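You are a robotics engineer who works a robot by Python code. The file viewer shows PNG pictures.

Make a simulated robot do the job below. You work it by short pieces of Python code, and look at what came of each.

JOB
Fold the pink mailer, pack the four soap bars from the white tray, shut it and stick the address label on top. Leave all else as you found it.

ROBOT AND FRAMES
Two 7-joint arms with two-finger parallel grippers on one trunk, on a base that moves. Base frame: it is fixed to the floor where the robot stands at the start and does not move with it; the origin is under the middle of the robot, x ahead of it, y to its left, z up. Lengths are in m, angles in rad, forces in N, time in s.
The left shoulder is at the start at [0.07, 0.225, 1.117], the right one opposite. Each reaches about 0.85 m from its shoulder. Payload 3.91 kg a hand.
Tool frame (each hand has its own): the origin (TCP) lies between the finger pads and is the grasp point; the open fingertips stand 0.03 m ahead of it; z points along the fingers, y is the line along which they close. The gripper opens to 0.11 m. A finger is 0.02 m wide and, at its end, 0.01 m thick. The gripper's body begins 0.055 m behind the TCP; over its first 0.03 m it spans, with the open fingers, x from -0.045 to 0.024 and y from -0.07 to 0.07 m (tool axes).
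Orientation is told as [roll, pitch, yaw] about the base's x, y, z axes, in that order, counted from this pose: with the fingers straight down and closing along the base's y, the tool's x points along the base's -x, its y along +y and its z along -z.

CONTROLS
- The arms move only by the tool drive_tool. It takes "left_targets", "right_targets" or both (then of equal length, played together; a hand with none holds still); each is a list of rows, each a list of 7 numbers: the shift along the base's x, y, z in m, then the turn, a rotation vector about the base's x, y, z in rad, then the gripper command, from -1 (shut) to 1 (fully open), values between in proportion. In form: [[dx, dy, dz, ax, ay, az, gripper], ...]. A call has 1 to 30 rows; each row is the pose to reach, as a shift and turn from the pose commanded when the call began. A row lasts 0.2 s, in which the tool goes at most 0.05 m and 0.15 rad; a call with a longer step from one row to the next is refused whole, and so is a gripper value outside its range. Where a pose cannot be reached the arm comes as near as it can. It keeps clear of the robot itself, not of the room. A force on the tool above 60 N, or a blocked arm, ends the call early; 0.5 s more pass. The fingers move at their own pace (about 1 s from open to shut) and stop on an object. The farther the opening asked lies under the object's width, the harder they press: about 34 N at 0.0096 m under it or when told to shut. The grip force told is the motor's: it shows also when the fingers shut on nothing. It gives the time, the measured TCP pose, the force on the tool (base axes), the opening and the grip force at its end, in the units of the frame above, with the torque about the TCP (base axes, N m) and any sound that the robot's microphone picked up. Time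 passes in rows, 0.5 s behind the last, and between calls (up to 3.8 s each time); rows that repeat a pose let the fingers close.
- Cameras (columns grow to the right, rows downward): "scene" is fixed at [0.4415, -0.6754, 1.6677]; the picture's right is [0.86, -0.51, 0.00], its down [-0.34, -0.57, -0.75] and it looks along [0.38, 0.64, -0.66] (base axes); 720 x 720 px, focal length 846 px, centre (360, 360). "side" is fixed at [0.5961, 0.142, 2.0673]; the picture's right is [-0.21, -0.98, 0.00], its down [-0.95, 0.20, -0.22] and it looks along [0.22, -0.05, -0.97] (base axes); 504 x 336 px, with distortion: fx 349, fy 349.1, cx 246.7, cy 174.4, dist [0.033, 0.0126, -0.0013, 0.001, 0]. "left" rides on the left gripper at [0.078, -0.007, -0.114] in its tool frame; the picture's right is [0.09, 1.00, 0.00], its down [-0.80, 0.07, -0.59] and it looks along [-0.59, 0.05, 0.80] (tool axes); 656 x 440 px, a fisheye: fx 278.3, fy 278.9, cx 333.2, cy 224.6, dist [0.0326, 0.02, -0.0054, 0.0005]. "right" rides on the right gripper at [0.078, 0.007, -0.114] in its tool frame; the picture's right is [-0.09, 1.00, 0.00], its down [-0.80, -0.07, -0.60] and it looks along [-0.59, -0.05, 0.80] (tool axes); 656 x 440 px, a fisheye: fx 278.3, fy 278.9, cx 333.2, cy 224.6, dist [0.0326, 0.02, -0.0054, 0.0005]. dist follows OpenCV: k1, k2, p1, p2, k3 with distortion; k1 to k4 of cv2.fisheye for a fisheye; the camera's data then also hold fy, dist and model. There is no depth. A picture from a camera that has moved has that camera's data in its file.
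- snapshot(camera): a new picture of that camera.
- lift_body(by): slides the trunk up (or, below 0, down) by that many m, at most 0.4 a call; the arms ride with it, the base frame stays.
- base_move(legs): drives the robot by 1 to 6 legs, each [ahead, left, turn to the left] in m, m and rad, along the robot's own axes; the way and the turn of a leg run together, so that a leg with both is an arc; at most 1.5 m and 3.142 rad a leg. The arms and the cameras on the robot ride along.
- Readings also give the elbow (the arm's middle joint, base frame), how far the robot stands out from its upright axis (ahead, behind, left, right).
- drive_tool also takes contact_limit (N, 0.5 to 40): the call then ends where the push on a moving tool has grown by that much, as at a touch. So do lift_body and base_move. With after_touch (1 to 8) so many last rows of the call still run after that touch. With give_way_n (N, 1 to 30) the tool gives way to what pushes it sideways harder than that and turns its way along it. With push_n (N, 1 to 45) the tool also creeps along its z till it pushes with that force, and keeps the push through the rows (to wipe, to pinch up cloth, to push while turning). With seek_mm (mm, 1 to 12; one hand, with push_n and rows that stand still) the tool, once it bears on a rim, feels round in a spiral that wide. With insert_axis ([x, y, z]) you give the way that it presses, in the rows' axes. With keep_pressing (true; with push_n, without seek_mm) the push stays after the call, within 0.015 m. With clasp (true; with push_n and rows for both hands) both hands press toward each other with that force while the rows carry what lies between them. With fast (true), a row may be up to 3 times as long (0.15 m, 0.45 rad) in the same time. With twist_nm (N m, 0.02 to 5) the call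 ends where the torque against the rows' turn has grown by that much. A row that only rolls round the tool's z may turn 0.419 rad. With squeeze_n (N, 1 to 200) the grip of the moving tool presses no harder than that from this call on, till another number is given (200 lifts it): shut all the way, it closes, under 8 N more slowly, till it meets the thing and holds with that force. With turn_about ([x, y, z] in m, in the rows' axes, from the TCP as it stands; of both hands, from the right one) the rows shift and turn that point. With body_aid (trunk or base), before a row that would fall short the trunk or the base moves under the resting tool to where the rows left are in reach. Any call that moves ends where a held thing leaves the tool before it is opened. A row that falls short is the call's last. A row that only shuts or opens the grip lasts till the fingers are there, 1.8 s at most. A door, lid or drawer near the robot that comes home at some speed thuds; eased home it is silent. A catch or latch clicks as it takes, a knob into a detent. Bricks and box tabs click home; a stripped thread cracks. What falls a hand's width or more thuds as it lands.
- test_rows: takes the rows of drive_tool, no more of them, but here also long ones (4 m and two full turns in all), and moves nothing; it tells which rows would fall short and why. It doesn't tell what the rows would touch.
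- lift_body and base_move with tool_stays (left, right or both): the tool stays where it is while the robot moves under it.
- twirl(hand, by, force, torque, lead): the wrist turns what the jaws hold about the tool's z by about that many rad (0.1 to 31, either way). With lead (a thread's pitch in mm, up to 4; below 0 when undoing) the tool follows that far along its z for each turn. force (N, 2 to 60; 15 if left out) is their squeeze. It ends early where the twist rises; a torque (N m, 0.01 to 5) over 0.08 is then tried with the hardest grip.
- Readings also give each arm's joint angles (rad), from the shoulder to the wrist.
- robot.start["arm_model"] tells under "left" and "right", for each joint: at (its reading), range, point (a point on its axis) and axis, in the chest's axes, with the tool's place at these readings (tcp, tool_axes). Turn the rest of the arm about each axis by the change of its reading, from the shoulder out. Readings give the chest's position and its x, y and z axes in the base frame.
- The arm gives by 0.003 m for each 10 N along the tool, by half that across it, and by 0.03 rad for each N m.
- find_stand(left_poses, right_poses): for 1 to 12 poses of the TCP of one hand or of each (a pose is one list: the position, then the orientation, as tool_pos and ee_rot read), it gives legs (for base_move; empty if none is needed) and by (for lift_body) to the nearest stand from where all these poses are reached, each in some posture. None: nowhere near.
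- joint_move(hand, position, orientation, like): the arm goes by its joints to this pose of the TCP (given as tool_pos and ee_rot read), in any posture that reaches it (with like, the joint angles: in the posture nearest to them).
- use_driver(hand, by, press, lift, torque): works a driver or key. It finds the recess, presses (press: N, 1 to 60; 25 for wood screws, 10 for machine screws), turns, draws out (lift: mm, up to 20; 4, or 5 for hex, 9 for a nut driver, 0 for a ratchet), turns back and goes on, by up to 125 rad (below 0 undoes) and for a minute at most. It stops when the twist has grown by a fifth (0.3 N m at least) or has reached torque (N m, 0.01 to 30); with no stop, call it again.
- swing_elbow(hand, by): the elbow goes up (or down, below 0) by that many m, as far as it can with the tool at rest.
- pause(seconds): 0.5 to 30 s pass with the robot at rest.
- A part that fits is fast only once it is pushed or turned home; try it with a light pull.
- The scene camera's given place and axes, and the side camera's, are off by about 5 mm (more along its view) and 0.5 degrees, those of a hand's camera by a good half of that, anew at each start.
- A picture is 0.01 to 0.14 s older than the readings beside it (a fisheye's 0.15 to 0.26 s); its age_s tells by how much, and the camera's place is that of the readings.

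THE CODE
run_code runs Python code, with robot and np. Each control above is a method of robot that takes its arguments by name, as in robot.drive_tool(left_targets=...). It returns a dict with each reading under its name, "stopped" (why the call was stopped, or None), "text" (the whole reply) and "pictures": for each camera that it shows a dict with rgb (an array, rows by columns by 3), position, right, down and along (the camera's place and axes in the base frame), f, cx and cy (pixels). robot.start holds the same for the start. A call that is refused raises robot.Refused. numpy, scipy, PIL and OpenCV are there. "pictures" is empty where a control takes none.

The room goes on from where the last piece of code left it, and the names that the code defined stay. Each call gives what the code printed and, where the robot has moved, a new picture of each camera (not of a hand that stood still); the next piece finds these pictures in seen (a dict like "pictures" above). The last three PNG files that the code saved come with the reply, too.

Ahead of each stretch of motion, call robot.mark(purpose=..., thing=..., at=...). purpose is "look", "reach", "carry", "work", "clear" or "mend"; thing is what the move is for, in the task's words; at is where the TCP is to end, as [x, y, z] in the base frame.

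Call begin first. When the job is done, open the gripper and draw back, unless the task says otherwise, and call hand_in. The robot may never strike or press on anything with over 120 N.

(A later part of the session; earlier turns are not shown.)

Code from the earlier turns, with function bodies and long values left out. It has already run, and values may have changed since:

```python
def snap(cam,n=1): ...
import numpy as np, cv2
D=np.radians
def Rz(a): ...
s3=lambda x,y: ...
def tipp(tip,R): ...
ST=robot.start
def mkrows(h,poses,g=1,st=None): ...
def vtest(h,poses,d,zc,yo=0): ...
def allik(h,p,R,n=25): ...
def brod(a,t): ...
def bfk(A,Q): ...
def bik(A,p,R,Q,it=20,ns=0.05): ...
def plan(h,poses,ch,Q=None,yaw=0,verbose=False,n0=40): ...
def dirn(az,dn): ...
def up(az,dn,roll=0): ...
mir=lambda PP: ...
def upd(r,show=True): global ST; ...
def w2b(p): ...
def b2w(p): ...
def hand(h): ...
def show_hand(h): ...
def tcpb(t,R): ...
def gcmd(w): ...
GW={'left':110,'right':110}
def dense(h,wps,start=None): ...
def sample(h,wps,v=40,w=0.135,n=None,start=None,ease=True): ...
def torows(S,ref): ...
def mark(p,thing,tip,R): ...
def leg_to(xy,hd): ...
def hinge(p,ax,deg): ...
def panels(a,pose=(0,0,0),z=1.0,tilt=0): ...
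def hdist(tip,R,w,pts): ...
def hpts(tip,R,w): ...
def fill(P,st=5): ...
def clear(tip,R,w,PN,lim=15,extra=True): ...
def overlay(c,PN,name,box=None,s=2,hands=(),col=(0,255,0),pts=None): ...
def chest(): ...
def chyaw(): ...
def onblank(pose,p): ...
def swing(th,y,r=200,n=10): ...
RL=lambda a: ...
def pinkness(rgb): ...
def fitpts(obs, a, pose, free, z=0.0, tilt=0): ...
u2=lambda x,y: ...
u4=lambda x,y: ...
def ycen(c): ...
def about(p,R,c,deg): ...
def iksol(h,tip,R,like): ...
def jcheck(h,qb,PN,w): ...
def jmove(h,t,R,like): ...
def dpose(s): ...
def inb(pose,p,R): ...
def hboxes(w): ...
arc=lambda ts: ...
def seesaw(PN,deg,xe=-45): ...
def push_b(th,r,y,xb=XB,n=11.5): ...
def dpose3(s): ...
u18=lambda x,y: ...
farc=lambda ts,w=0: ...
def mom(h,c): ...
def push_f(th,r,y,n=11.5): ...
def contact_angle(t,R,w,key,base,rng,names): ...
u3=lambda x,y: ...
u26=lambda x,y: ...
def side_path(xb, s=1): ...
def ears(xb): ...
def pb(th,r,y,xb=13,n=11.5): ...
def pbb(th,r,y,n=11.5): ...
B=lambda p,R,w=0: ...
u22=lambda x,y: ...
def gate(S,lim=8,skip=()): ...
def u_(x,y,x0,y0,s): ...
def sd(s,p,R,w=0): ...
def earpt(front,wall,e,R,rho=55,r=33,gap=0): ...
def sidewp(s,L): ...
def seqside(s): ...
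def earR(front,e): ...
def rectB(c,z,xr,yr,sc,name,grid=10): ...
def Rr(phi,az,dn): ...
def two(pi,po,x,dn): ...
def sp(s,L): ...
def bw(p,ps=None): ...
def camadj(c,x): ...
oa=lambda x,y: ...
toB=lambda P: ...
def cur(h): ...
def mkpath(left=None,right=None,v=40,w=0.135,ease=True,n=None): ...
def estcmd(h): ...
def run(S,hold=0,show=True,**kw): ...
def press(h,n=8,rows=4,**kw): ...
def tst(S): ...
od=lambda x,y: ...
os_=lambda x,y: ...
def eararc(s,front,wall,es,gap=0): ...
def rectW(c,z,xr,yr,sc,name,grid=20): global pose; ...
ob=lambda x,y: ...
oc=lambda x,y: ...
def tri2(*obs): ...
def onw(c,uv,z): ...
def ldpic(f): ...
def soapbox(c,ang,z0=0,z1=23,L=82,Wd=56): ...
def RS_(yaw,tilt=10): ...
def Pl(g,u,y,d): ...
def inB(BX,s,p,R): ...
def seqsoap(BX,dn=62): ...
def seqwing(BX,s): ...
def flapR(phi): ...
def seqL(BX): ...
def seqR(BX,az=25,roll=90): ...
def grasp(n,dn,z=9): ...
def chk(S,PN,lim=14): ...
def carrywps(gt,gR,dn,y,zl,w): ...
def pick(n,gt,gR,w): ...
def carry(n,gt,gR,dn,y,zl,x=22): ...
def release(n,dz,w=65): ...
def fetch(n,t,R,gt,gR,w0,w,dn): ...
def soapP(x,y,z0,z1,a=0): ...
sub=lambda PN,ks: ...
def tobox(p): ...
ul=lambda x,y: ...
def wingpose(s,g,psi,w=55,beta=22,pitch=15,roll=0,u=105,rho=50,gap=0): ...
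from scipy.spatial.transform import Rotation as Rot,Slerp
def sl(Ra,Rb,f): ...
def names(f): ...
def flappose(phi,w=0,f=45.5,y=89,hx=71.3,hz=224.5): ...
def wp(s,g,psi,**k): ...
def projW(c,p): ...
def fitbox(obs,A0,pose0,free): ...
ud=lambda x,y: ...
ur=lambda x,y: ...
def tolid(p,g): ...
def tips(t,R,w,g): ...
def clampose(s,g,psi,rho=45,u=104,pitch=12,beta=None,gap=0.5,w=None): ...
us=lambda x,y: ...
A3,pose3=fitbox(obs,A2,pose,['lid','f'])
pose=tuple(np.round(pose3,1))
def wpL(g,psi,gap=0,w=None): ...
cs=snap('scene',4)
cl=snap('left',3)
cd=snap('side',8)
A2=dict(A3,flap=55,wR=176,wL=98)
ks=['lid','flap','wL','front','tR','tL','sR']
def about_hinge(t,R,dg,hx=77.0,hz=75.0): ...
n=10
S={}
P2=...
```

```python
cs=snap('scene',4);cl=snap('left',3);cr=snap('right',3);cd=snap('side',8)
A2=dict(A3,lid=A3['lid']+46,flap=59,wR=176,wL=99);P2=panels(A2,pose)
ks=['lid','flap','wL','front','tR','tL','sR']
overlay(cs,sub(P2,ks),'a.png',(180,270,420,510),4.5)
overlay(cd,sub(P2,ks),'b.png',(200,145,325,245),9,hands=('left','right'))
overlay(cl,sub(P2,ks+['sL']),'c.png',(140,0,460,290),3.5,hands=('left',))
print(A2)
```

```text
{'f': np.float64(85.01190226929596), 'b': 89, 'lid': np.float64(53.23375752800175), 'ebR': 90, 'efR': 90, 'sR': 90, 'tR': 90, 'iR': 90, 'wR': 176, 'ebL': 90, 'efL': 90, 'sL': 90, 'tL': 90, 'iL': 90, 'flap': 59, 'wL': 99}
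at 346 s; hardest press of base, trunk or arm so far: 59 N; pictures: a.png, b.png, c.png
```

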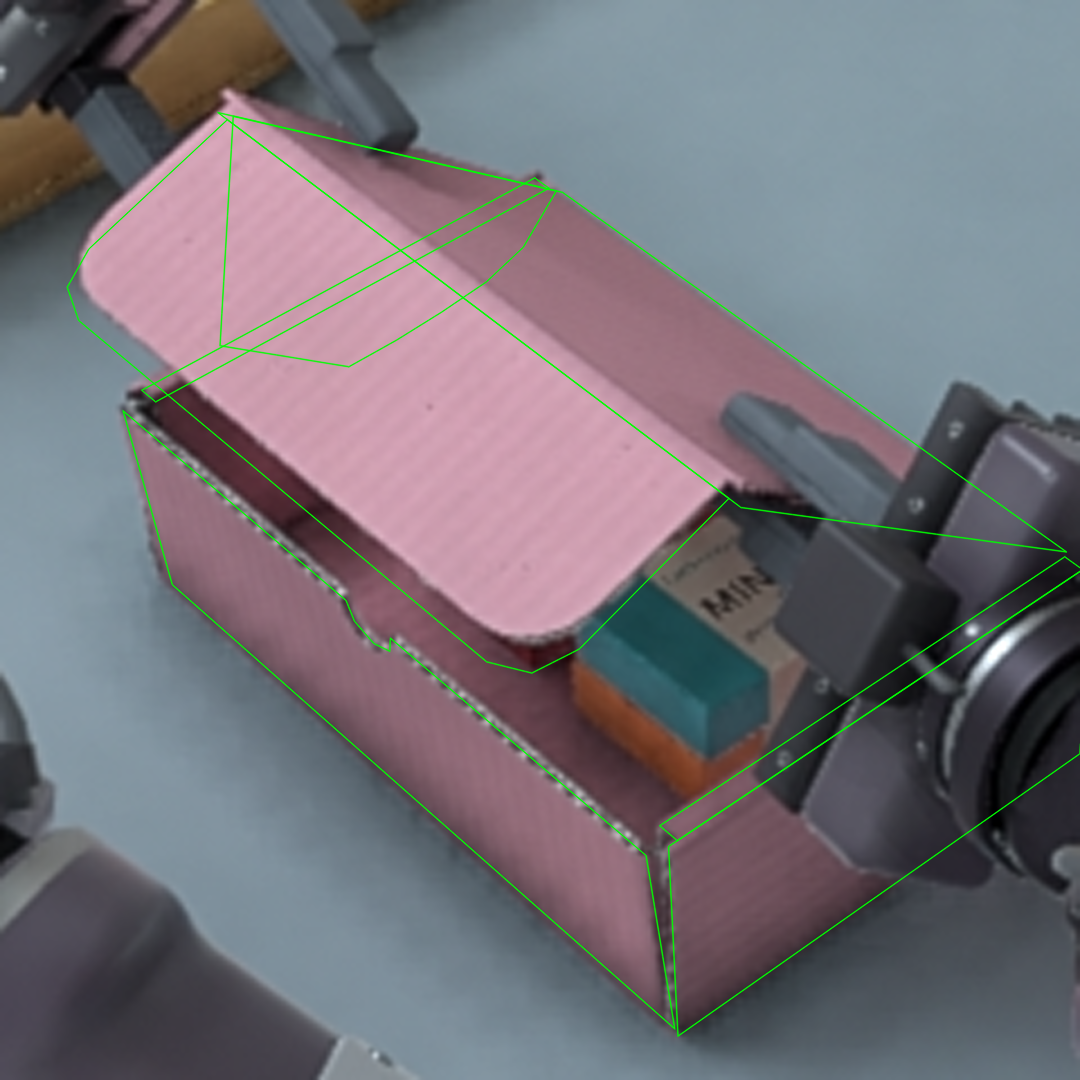

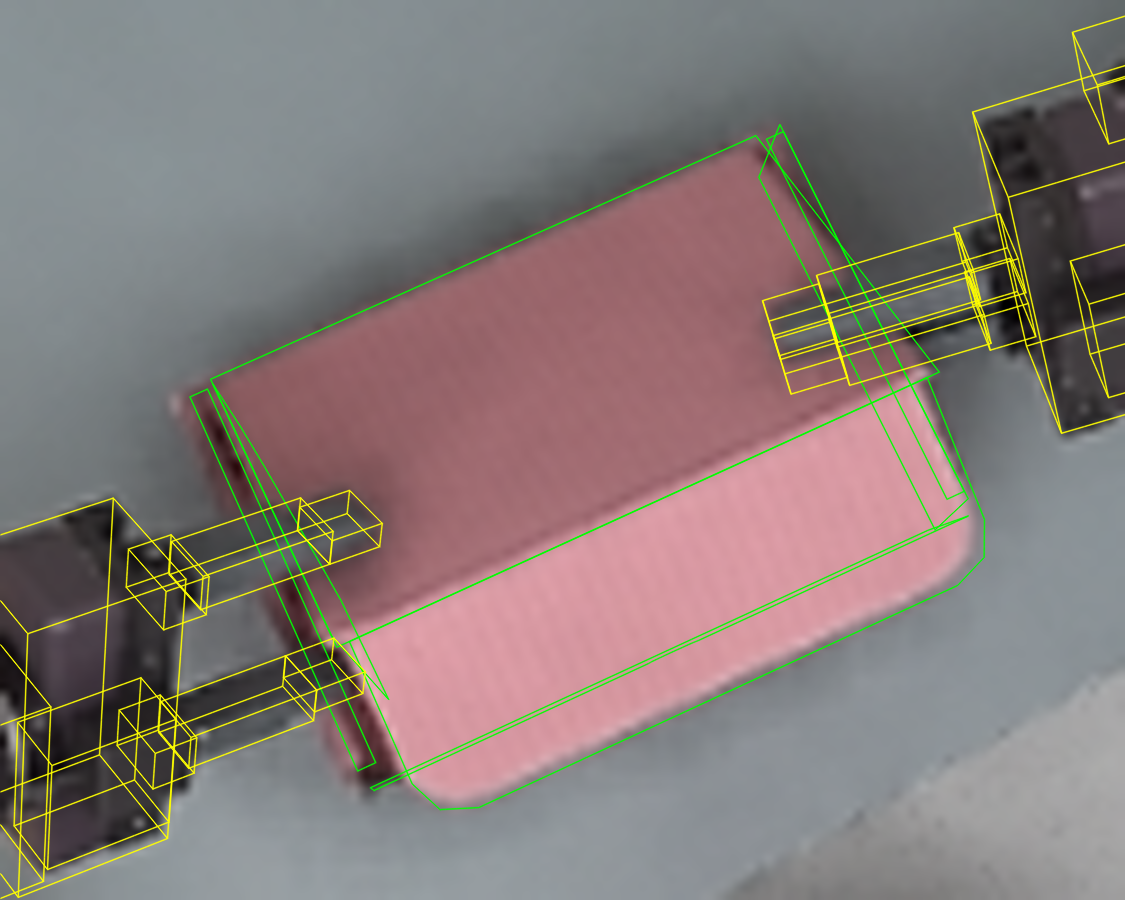

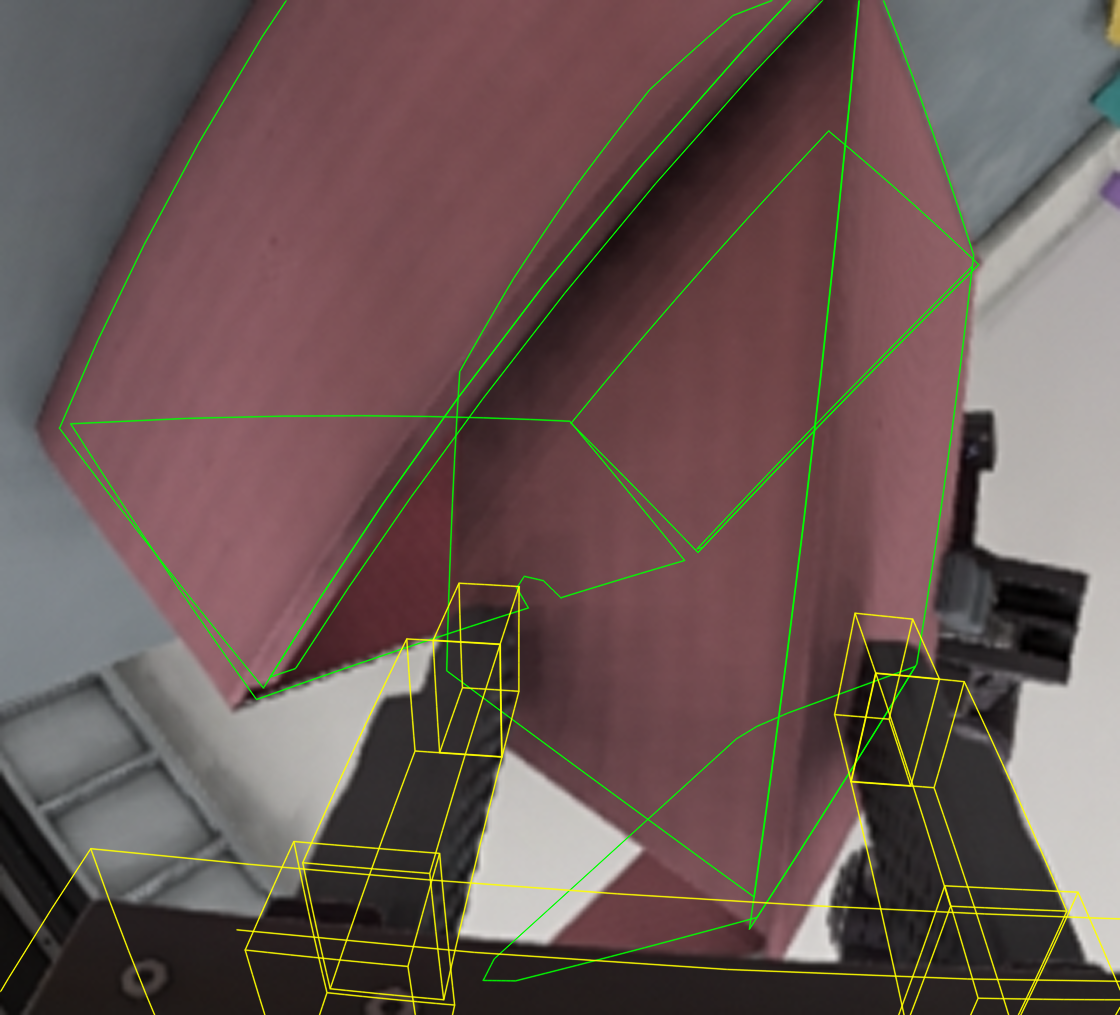

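```python
us=lambda x,y:u_(x,y,180,270,4.5);ud=lambda x,y:u_(x,y,200,145,9);ul=lambda x,y:u_(x,y,140,0,3.5)
for nm,a,b in[('ridgeL',(228,93),(330,640)),('ridgeR',(730,485),(922,374)),('frontL',(126,402),(364,792))]:
    o=tri2((cs,us(*a)),(cd,ud(*b)));print(nm,tobox(o[0]).round(1),o[1])
def plane_line(c,uv1,uv2):
    # ray plane's trace in the box's x-z plane at y=0
    out=[]
    for z in(130,170):
        p=tobox(onw(c,uv1,z));q=tobox(onw(c,uv2,z));f=(0-p[1])/(q[1]-p[1]);out.append((p+f*(q-p))[[0,2]])
    return out
def xz(l1,l2):
    a,b=l1;c,d=l2;s_=np.linalg.solve(np.c_[b-a,c-d],c-a);return a+s_[0]*(b-a)
edge=xz(plane_line(cs,us(110,320),us(470,618)),plane_line(cd,ud(490,792),ud(930,588)))
ridge=xz(plane_line(cs,us(240,98),us(728,482)),plane_line(cd,ud(345,632),ud(915,372)))
print('edge',edge,'ridge',ridge,'len',np.linalg.norm(edge-ridge),'dir',np.degrees(np.arctan2(-(edge-ridge)[0],(edge-ridge)[1])),'gamma',np.degrees(np.arctan2(77-ridge[0],ridge[1]-75)),np.hypot(77-ridge[0],ridge[1]-75))
t,R=hand('right');q=tobox(t);print('R clamp',q,np.degrees(np.arctan2(77-q[0],q[2]-75)),np.hypot(77-q[0],q[2]-75),tobox(t+R[:,1])-q)
t,R=hand('left');print([tobox(t+R[:,1]*27.8+R[:,0]*k).round(1) for k in(-10,10)])
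```

```text
ridgeL [-37.9 111.1 171.1] [0.8, 0.4]
ridgeR [ -39.8 -104.6  169.2] [0.2, 0.1]
frontL [-80.7 120.4  75.6] [0.9, 0.4]
edge [-104.0024  148.2214] ridge [-38.6555 171.826 ] len 69.47948532320147 dir 109.86067000999473 gamma 50.06416374569864 150.83584403108557
R clamp [ -7.6922 -69.4655 142.7707] 51.33317906919126 108.4695110313029 [-0.6167 -0.0276 -0.7867]
[array([-14.7,  83.3, 151.2]), array([  1.6,  88.2, 140.7])]
at 346 s; hardest press of base, trunk or arm so far: 59 N; pictures: none, as the robot has not moved
```

```python
G2=50.7
def lidpt(g,u,d): return np.array([77-u*np.sin(D(g))-d*np.cos(D(g)),75+u*np.cos(D(g))-d*np.sin(D(g))])
def topgrip(A,p,w,y,lean):
    """rear finger's inner tip edge at A (box x,z); hand pitched p below +x, closing in the x-z plane, camera to the left"""
    z0=np.array([np.cos(D(p)),0,-np.sin(D(p))]);yv=np.array([np.sin(D(p)),0,np.cos(D(p))])
    z=z0*np.cos(D(lean))+np.array([0,-1,0])*np.sin(D(lean));x=np.cross(yv,z)
    tip=np.array([A[0],y,A[1]])-yv*w/2-z0*10*abs(np.sin(D(lean)))
    return B(tip,np.c_[x,yv,z],w)
def ridgeAB(g,ph,r1=38,r2=44):
    A=lidpt(g,150-r1,-1.6);a=D(ph)
    Bp=lidpt(g,150+r2*np.cos(a)+1.5*np.sin(a),r2*np.sin(a)-1.5*np.cos(a))
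    v=A-Bp;return A,np.degrees(np.arctan2(v[0],v[1])),np.linalg.norm(v)
def ridgepose(g,ph,y=66,lean=22,back=0,dw=0):
    A,p,w=ridgeAB(g,ph);t,R,w=topgrip(A,p,w,y,lean);return t-back*R[:,2],R,w+dw
for g,ph in((G2,59),(G2,80),(G2,107),(60,107),(68,107)): print(g,ph,np.round(ridgeAB(g,ph)[0],1),np.round(ridgeAB(g,ph)[1:],1),clear(*ridgepose(g,ph),panels(dict(A2,lid=g+1.3,flap=ph,wL=90,wR=105),pose),20))
# right: reverse of the clamp, pivoting on the rear fingertip
tm,Rm=hand('right');tc,Rc=cur('right');off=tc-tm
udir=Rz(D(pose[2]))@np.array([-np.sin(D(G2)),0,np.cos(D(G2))])
sg=-1 if Rc[2,1]<0 else 1     # direction of the rear (upper) finger along tool y
Apt=tc+sg*Rc[:,1]*3.55
def relR(beta,w,lift=0):
    for s_ in(1,-1):
        R=Rot.from_rotvec(udir*D(beta)*s_).as_matrix()@Rc
        if R[2,2]<=Rc[2,2]: break
    return Apt-sg*R[:,1]*w/2,R,w
SRr=[relR(b,w) for b,w in((1,11),(4,17),(9,24),(15,31),(21,38),(27,45),(32,51),(35,56))]
for a in SRr[1::2]: print(tips(a[0]-off,a[1],a[2],G2)[::2],a[1][:,2].round(2),clear(a[0]-off,a[1],a[2],{k:v for k,v in P2.items() if k not in('wR','lid')},20))
tl,Rl=cur('left');rp=ridgepose(G2,59,back=1.5)
wpL_=[(tl-30*Rl[:,2]+[0,0,4],Rl,60),(onblank(pose,(-32,128,178)),sl(Rl,rp[1],0.45),70),(onblank(pose,(-42,92,192)),sl(Rl,rp[1],0.9),rp[2]),ridgepose(G2,59,back=16),rp]
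SLr=sample('left',wpL_,v=24,start=(tl,Rl))
P2=panels(dict(A2,lid=G2+1.3,wL=90,wR=105),pose)
for a in SLr: print(tobox(a[0]).round(0),round(a[2]),clear(*a,P2,16))
SRr2=SRr+[SRr[-1]]*(len(SLr)-len(SRr))
tst({'left':SLr,'right':SRr2})
Q=[('a%d'%i,*a[:2]) for i,a in enumerate(SLr[::4]+[ridgepose(G2,107),ridgepose(68,107),topgrip(lidpt(90,112,-1.6),85,72,66,22)])]
plan('left',Q,chest(),np.array(ST['left_joint angles']),chyaw(),True)
```

```text
50.7 59 [ -8.7 147.2] [97.4 73. ] {'lid:fing': 3, 'flap:fing': 3}
50.7 80 [ -8.7 147.2] [85.8 64.9] {'lid:fing': 3, 'flap:fing': 3}
50.7 107 [ -8.7 147.2] [70.4 51.5] {'lid:fing': 3, 'flap:fing': 2}
60 107 [-19.2 132.4] [61.1 51.5] {'lid:fing': 3, 'flap:fing': 2}
68 107 [-26.2 118.4] [53.1 51.5] {'front:fing': 9, 'lid:fing': 3, 'flap:fing': 2}
[[117.3, -68.8, 14.8], [116.9, -69.7, 24.8], [118.0, -67.2, -2.1], [118.4, -66.2, -12.0]] [ 0.19  0.96 -0.21] {}
[[116.7, -76.1, 28.1], [116.3, -78.9, 37.6], [118.0, -67.3, -1.7], [118.4, -64.5, -11.2]] [ 0.07  0.93 -0.35] {}
[[116.1, -89.0, 38.3], [115.7, -93.7, 47.1], [118.0, -67.6, -1.2], [118.4, -62.8, -10.0]] [-0.05  0.87 -0.49] {}
[[115.7, -101.0, 44.0], [115.3, -106.9, 52.1], [118.0, -67.8, -1.0], [118.4, -61.9, -9.1]] [-0.13  0.8  -0.58] {}
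[-21. 106. 130.] 57 {'lid:fing': 7, 'wL:fing': 4}
[-21. 123. 144.] 60 {}
[-22. 125. 155.] 63 {}
[-25. 127. 164.] 65 {}
[-28. 128. 171.] 67 {}
[-31. 128. 177.] 70 {}
[-34. 126. 182.] 71 {}
[-37. 120. 186.] 71 {}
[-39. 111. 190.] 72 {}
[-41.  99. 192.] 73 {}
[-42.  84. 186.] 73 {}
[-43.  71. 168.] 73 {'lid:fing': 13, 'flap:fing': 14}
[-44.  67. 157.] 73 {'lid:fing': 4, 'flap:fing': 4}
left 13 rows / 1 : every row is in reach
right 13 rows / 1 : every row is in reach
a0 0 [ 1.31  1.01 -1.77  1.57 -0.53  0.83 -0.24] elbow [-0.13  0.46  0.4 ]
a1 0 [ 1.37  1.11 -1.58  1.76 -0.86  0.58  0.1 ] elbow [-0.15  0.48  0.42]
a2 0 [ 1.54  0.96 -1.56  1.82 -1.16  0.38  0.67] elbow [-0.11  0.45  0.45]
a3 0 [ 1.61  0.69 -1.71  1.72 -1.2   0.33  1.04] elbow [-0.06  0.39  0.46]
a4 0 [ 1.51  0.9  -1.7   2.08 -0.93 -0.21  0.96] elbow [-0.1   0.44  0.44]
a5 0 [ 1.21  1.05 -1.72  2.23 -0.48 -0.63  0.51] elbow [-0.15  0.47  0.39]
a6 0 [ 1.27  0.83 -1.56  1.92 -1.07 -0.12  0.92] elbow [-0.09  0.42  0.39]
at 346 s; hardest press of base, trunk or arm so far: 59 N; pictures: scene, side
```

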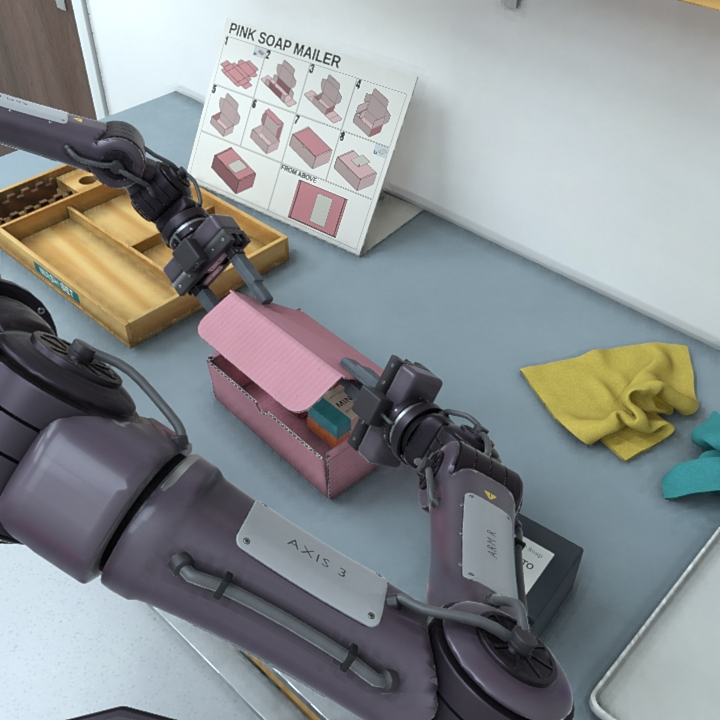

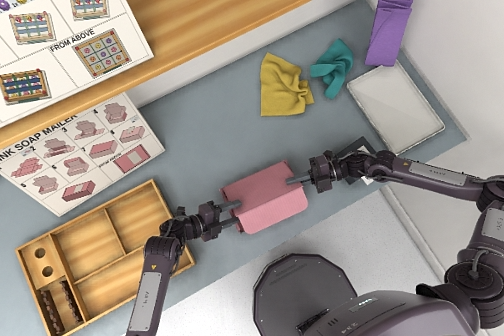

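```python
mark('reach',"mailer's tuck flap",*SLr[-1][:2])
r=run({'left':SLr,'right':SRr2})
```

```text
t 350.0 stopped: None
   left joints allow a turn about the tool's z of : [4.363, -1.92]
   right joints allow a turn about the tool's z of : [3.491, -3.142]
   hardest press of base, trunk or arm so far : 59 N
   stops so far : 1, the hardest at 98 N
   left tip [ 80.   61.6 155.4] z [-0.14 -0.37 -0.92] x [ 0.02  0.93 -0.37] F [-0.5  0.2  0. ] T [ 0.02  0.02 -0.04] w 0.0728 gf 0.0 q [ 1.65  0.71 -1.74  1.75 -1.18  0.34  1.05]
   right tip [ 97.7 -94.6 126.7] z [-0.13  0.8  -0.58] x [ 0.84 -0.22 -0.49] F [ 1.1 -1.   1.7] T [ 0.04  0.03 -0.03] w 0.0561 gf 0.7 q [ 1.21  0.92 -1.5   1.6  -0.88  0.61 -0.34]
at 350 s; hardest press of base, trunk or arm so far: 59 N; pictures: scene, right, left, side
```

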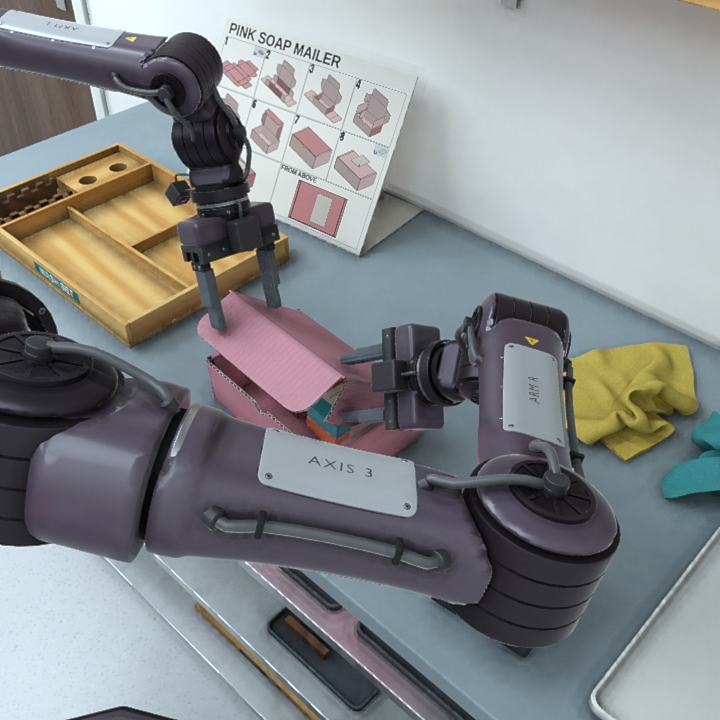

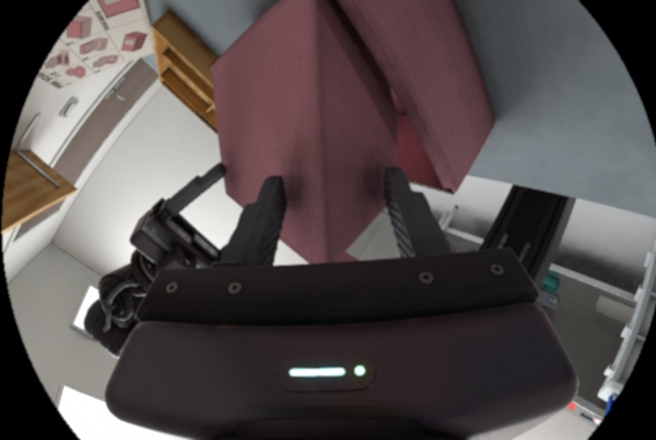

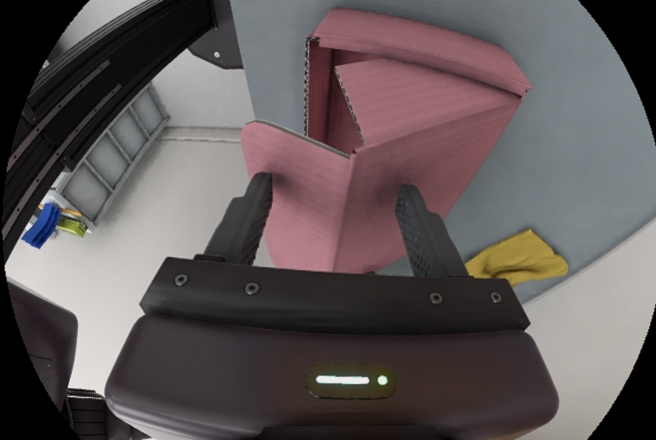

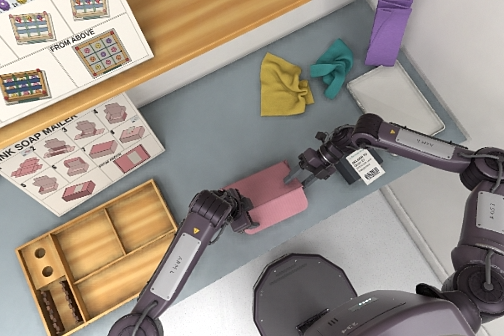

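```python
cs=snap('scene',4);cl=snap('left',3);cr=snap('right',3)
P2=panels(dict(A2,lid=G2+1.3,wL=90,wR=100),pose)
ks=['lid','flap','wL','front','tL']
overlay(cs,sub(P2,['lid','flap','front','tR']),'a.png',(180,250,420,470),4.5,hands=('left',))
overlay(cl,sub(P2,ks),'b.png',(190,0,550,290),3.2,hands=('left',))
overlay(cr,sub(P2,['lid','flap','wR','front','tR']),'c.png',(190,0,510,290),3.5,hands=('right',))
```

```text
at 350 s; hardest press of base, trunk or arm so far: 59 N; pictures: a.png, b.png, c.png
```

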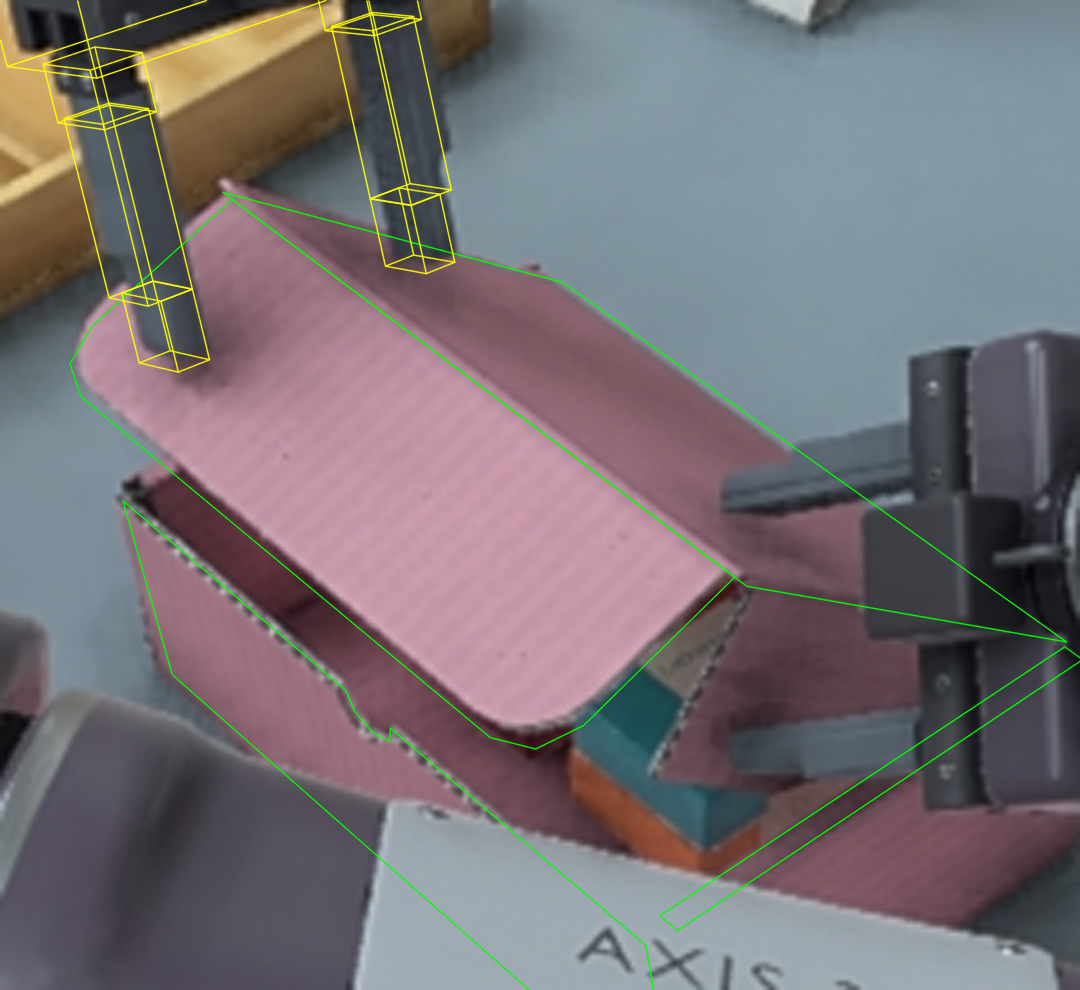

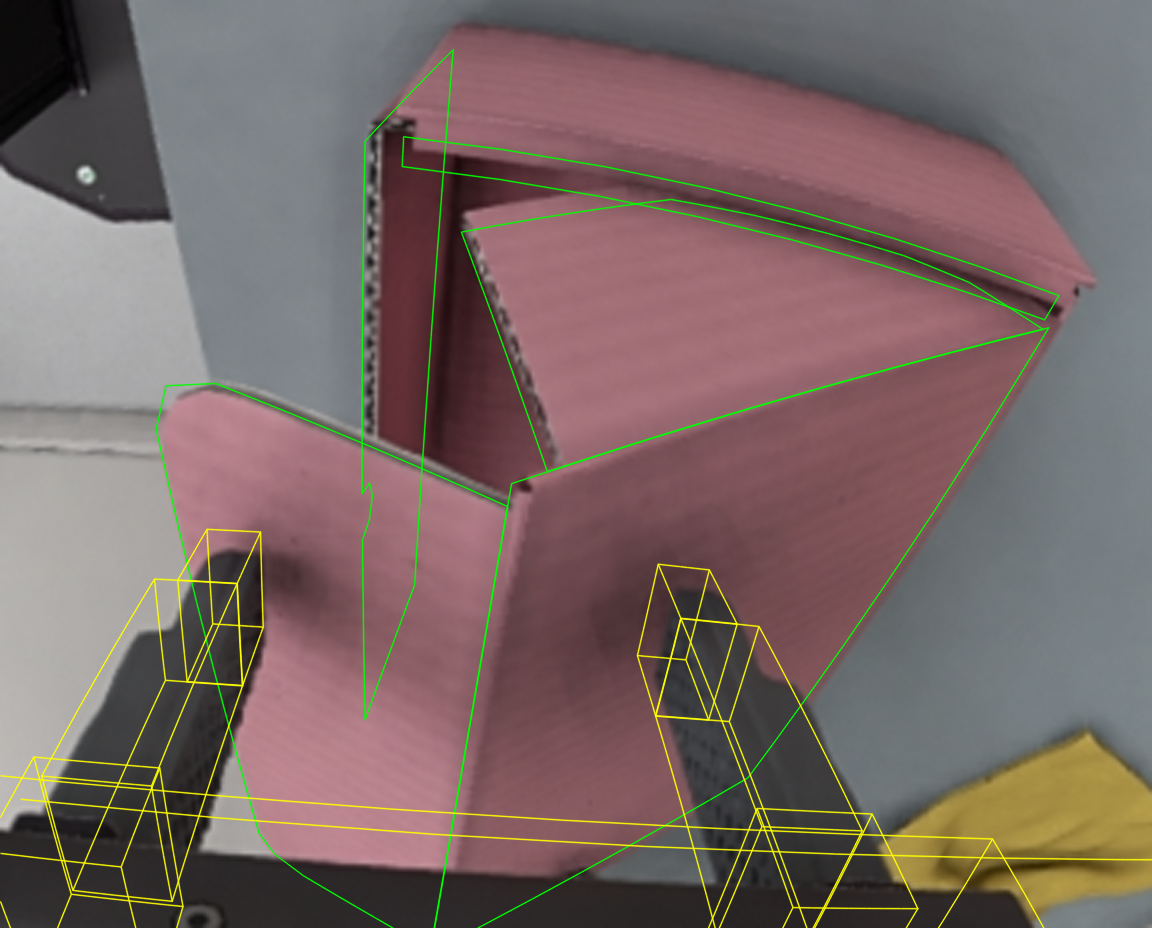

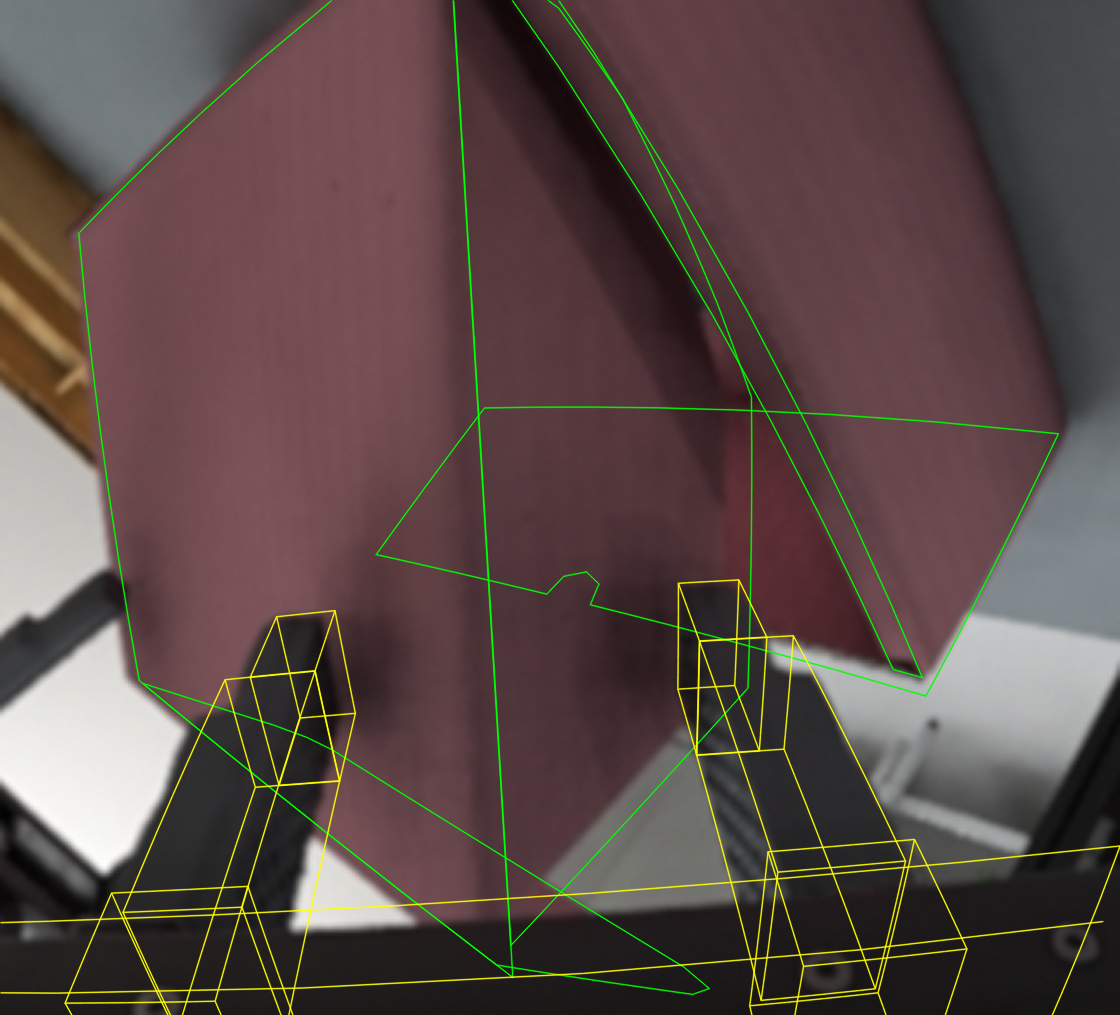

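```python
from scipy.optimize import brentq
ws=[73,69.6,66.3,63,59.7,56.4,53.1,49.8,49.8,49.8]
gs=[51.5,51.7,52,52.3,52.6,53,53.5,54.5,56.5,58.5]
SL=[]
for w_,g_ in zip(ws,gs):
    ph=brentq(lambda p:ridgeAB(g_,p)[2]-w_,40,130);SL.append(ridgepose(g_,ph))
print(ph)
tr,Rr=cur('right')
SR=[(tr-d_*Rr[:,2],Rr,56) for d_ in(0,3,14,32,52,68,76,78,78,78)]
print(clear(*SR[-1],P2,30))
S={'left':SL,'right':SR};tst(S)
mark('work',"mailer's tuck flap",*SL[-1][:2])
r=run(S)
```

```text
110.03784604177095
{}
left 10 rows / 1 : every row is in reach
right 10 rows / 1 : every row is in reach
t 352.4 stopped: None
   left joints allow a turn about the tool's z of : [4.014, -2.269]
   right joints allow a turn about the tool's z of : [3.491, -2.967]
   hardest press of base, trunk or arm so far : 59 N
   stops so far : 1, the hardest at 98 N
   left tip [ 84.5  60.9 127.2] z [ 0.43 -0.41 -0.81] x [ 0.25  0.91 -0.33] F [-1.1 -0.5  2.2] T [-0.01  0.06 -0.03] w 0.0504 gf 1.6 q [ 1.48  0.98 -1.83  2.19 -0.69 -0.44  0.8 ]
   right tip [ 108.8 -158.1  171.7] z [-0.13  0.8  -0.58] x [ 0.84 -0.22 -0.49] F [-0.4  0.4  0. ] T [-0.   -0.01 -0.03] w 0.0561 gf 0.0 q [ 1.31  1.01 -1.5   1.54 -1.03  0.75 -0.44]
at 352 s; hardest press of base, trunk or arm so far: 59 N; pictures: scene, right, left, side
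```

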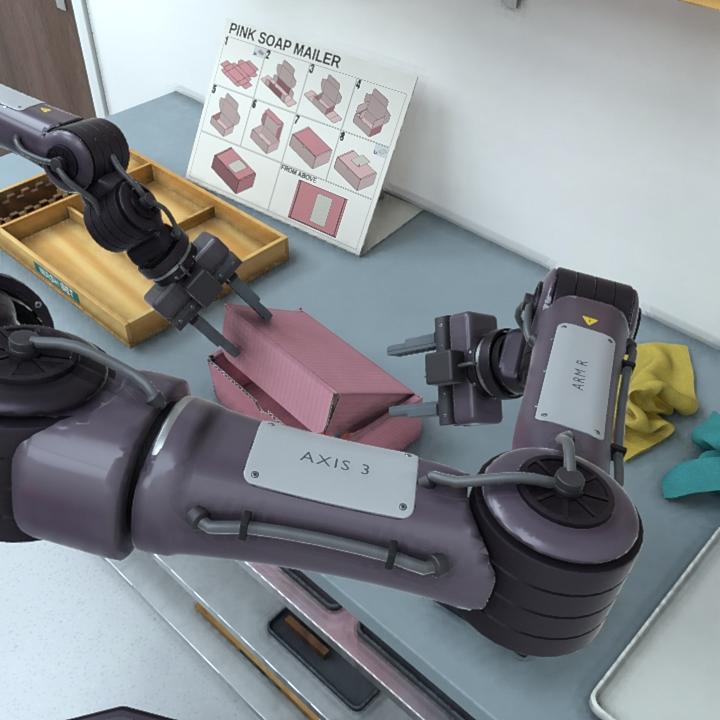

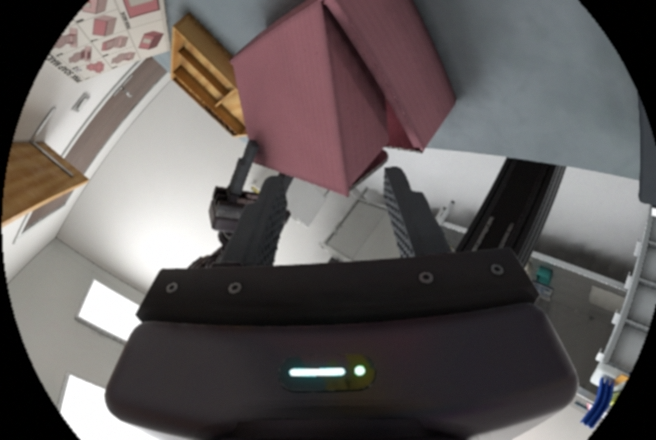

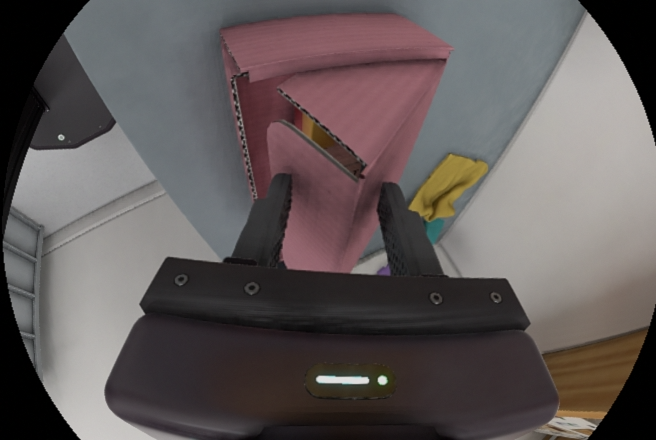

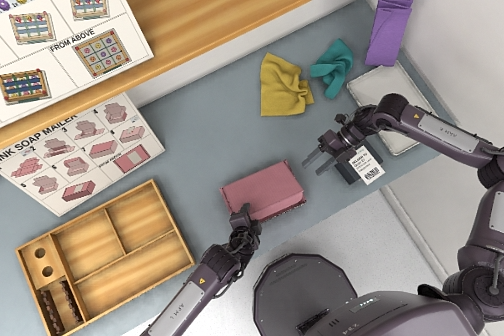

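```python
cs=snap('scene',4);cl=snap('left',3);cr=snap('right',3)
P2=panels(dict(A2,lid=58.5+1.3,flap=108,wL=90,wR=100),pose)
overlay(cs,sub(P2,['lid','flap','front','tR','wR']),'a.png',(190,280,430,470),4.5,hands=('left',))
overlay(cl,sub(P2,['lid','flap','wL','front','tL']),'b.png',(190,0,480,290),3.6,hands=('left',))
overlay(cr,sub(P2,['lid','flap','wR','front','tR']),'c.png',(210,0,480,230),4.2)
```

```text
at 352 s; hardest press of base, trunk or arm so far: 59 N; pictures: a.png, b.png, c.png
```

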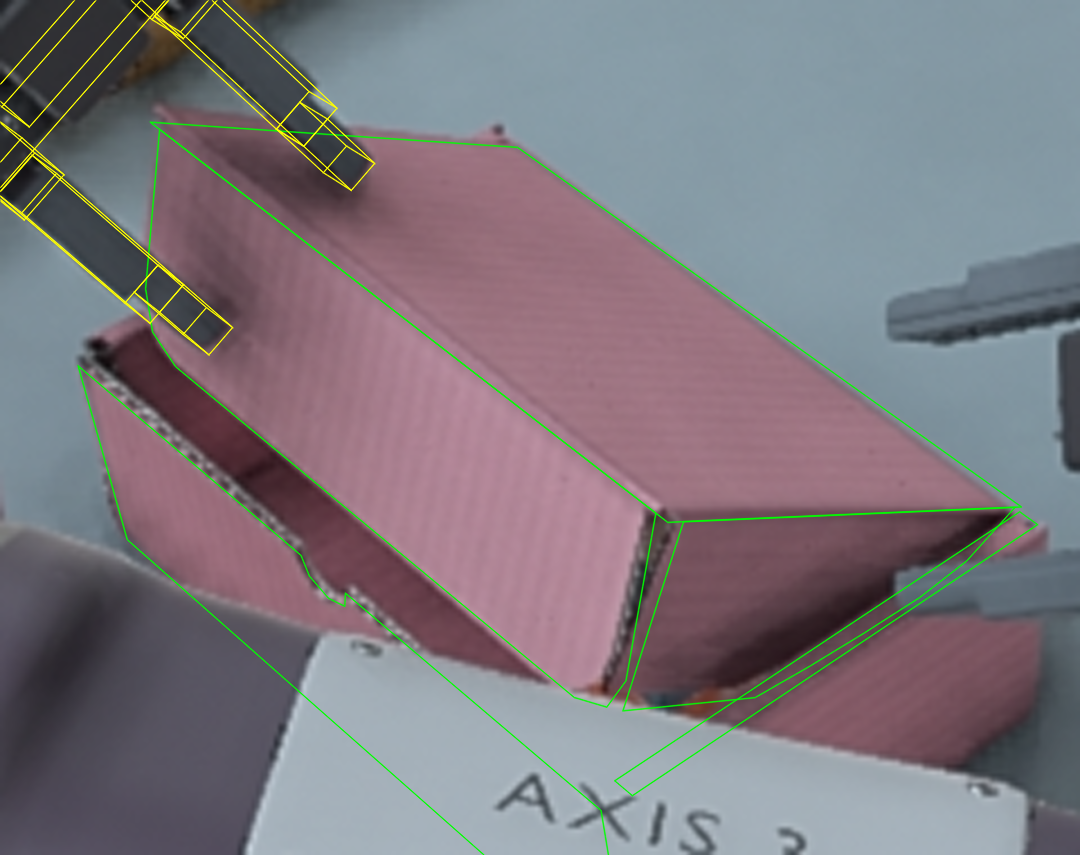

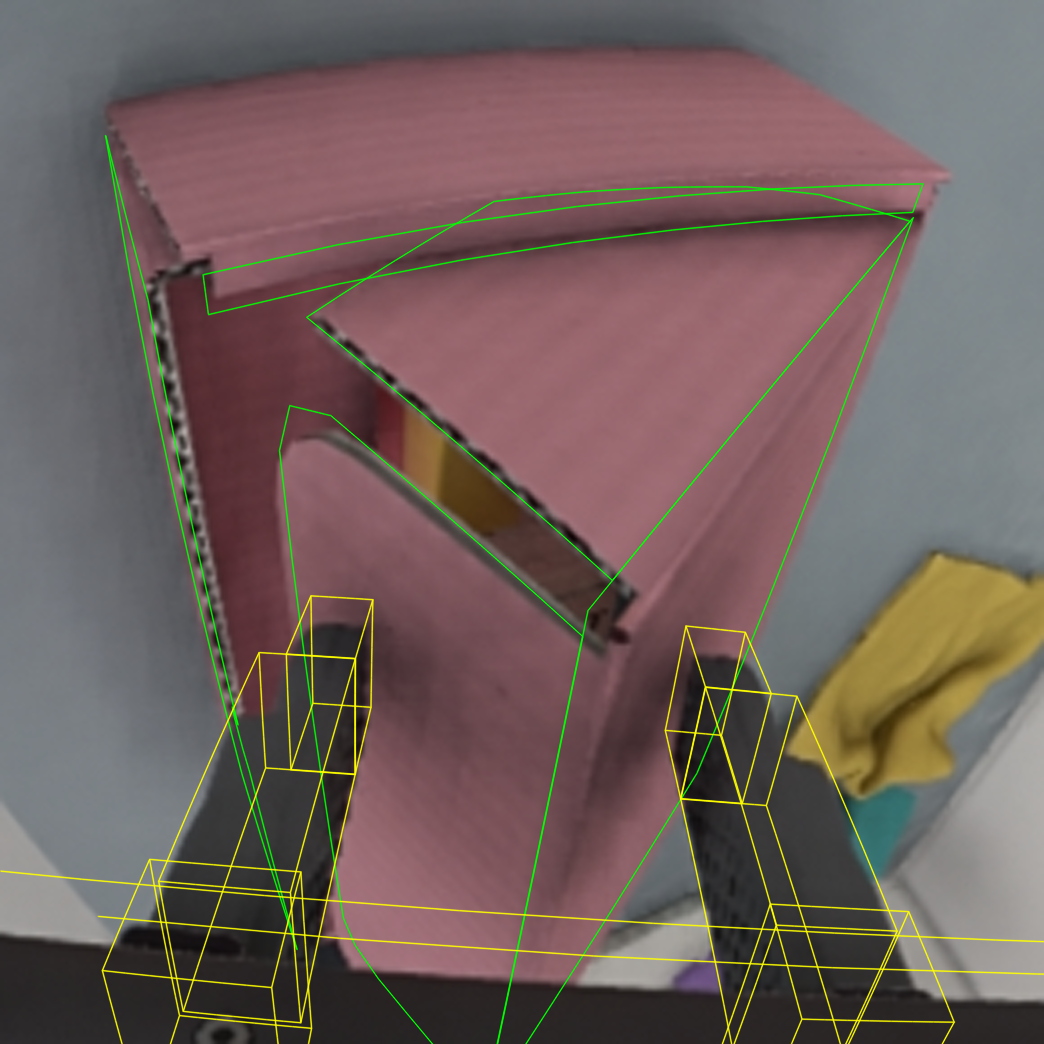

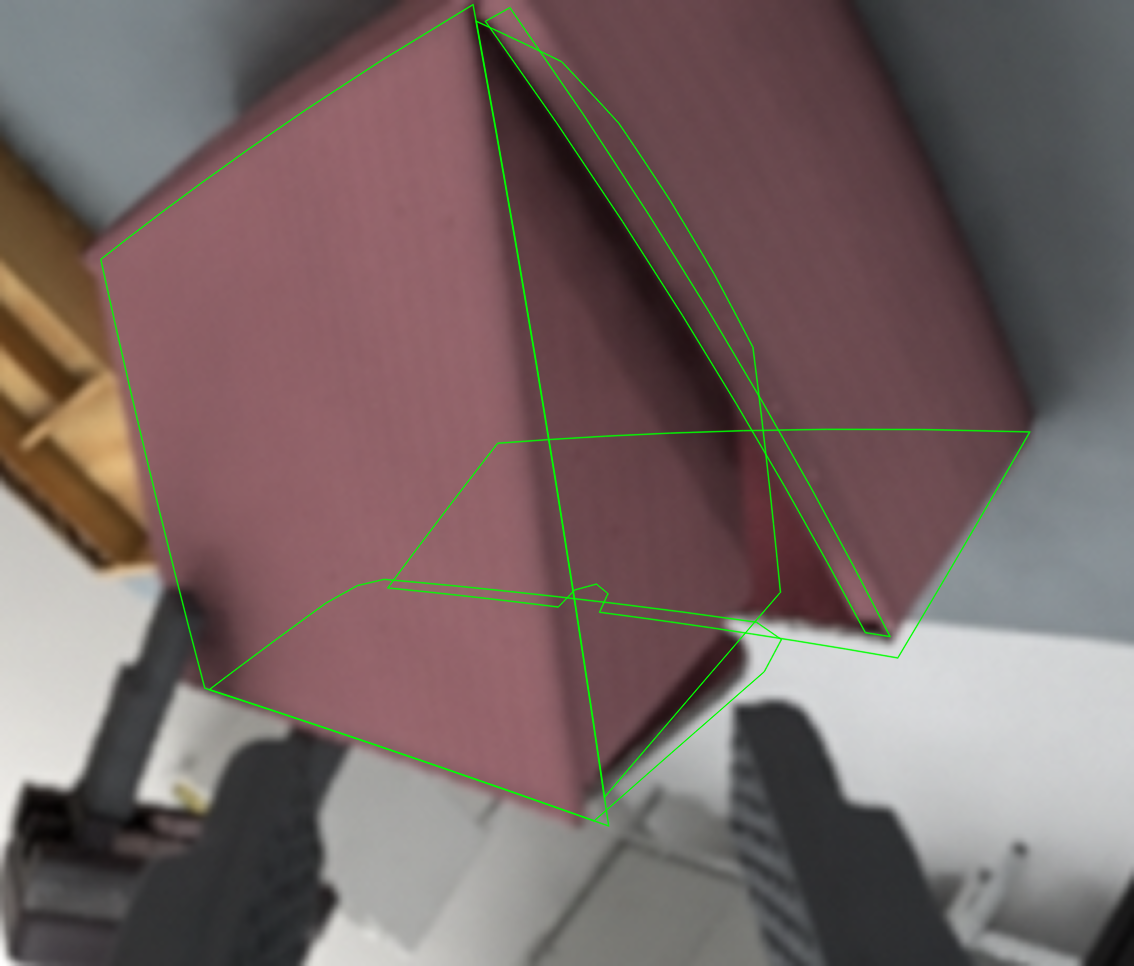

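```python
ph=110.04
SL=[ridgepose(g,ph) for g in(61,63.5,66,68)]
gg=[61,63.5,66,68]
for g,p,w_ in((69,57,53.5),(70,64,58),(71.5,71,63),(73.5,78,68),(77,83,72),(81,85,72),(85,85,72),(88,85,72),(90,85,72),(91.5,85,72)):
    SL.append(topgrip(lidpt(g,112,-1.6),p,w_,66,22));gg.append(g)
for g,a in zip(gg,SL):
    Pq=panels(dict(A2,lid=g+1.3,flap=95,wL=90,wR=100),pose);Pq.pop('flap')
    print(g,tobox(a[0]).round(0),round(a[2]),clear(*a,Pq,16))
tst({'left':SL})
```

```text
61 [-43.  66. 121.] 50 {'lid:fing': 3}
63.5 [-45.  66. 115.] 50 {'lid:fing': 3}
66 [-47.  66. 110.] 50 {'front:fing': 14, 'lid:fing': 3}
68 [-48.  66. 106.] 50 {'front:fing': 11, 'lid:fing': 3}
69 [-51.  66. 105.] 54 {'front:fing': 7, 'lid:fing': 3}
70 [-55.  66. 105.] 58 {'front:fing': 11, 'lid:fing': 3}
71.5 [-60.  66. 105.] 63 {'lid:fing': 3}
73.5 [-64.  66. 105.] 68 {'lid:fing': 3}
77 [-68.  66. 101.] 72 {'lid:fing': 3}
81 [-70.  66.  95.] 72 {'lid:fing': 3}
85 [-71.  66.  87.] 72 {'lid:fing': 3}
88 [-71.  66.  81.] 72 {'lid:fing': 3}
90 [-71.  66.  77.] 72 {'lid:fing': 3}
91.5 [-71.  66.  74.] 72 {'lid:fing': 3}
left 14 rows / 1 : every row is in reach
at 352 s; hardest press of base, trunk or arm so far: 59 N; pictures: scene, side
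```

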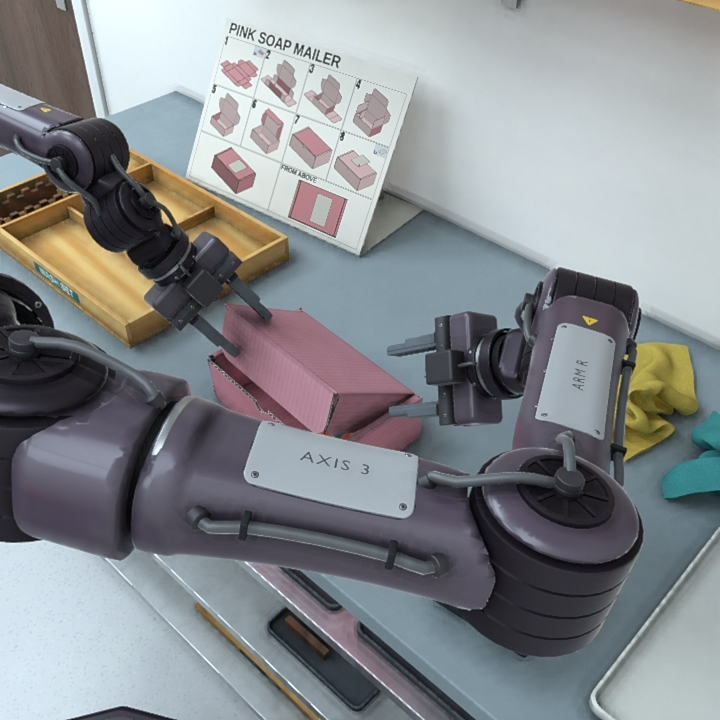

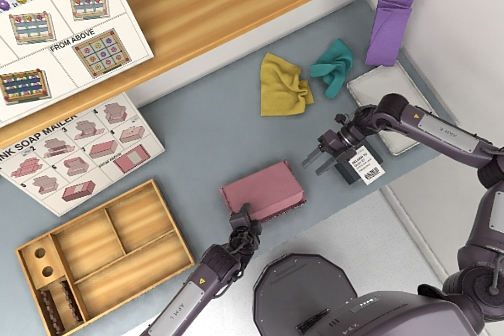

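```python
mark('work',"mailer's lid",*SL[-1][:2])
r=run({'left':SL},contact_limit=12)
```

```text
t 356.0 stopped: None
   left joints allow a turn about the tool's z of : [4.189, -2.094]
   hardest press of base, trunk or arm so far : 59 N
   stops so far : 1, the hardest at 98 N
   left tip [53.8 63.  75.8] z [ 0.06 -0.38 -0.92] x [ 0.1   0.92 -0.37] F [-1.3 -0.6  3.1] T [-0.03 -0.08 -0.02] w 0.0721 gf 0.1 q [ 1.44  0.83 -1.8   1.95 -0.92 -0.07  0.96]
   right tip [ 108.7 -158.2  171.7] z [-0.13  0.8  -0.58] x [ 0.84 -0.22 -0.49] F [-0.3 -0.3 -0.2] T [-0.01  0.    0.01] w 0.0561 gf 0.1 q [ 1.31  1.01 -1.5   1.54 -1.02  0.75 -0.44]
at 356 s; hardest press of base, trunk or arm so far: 59 N; pictures: scene, left, side
```

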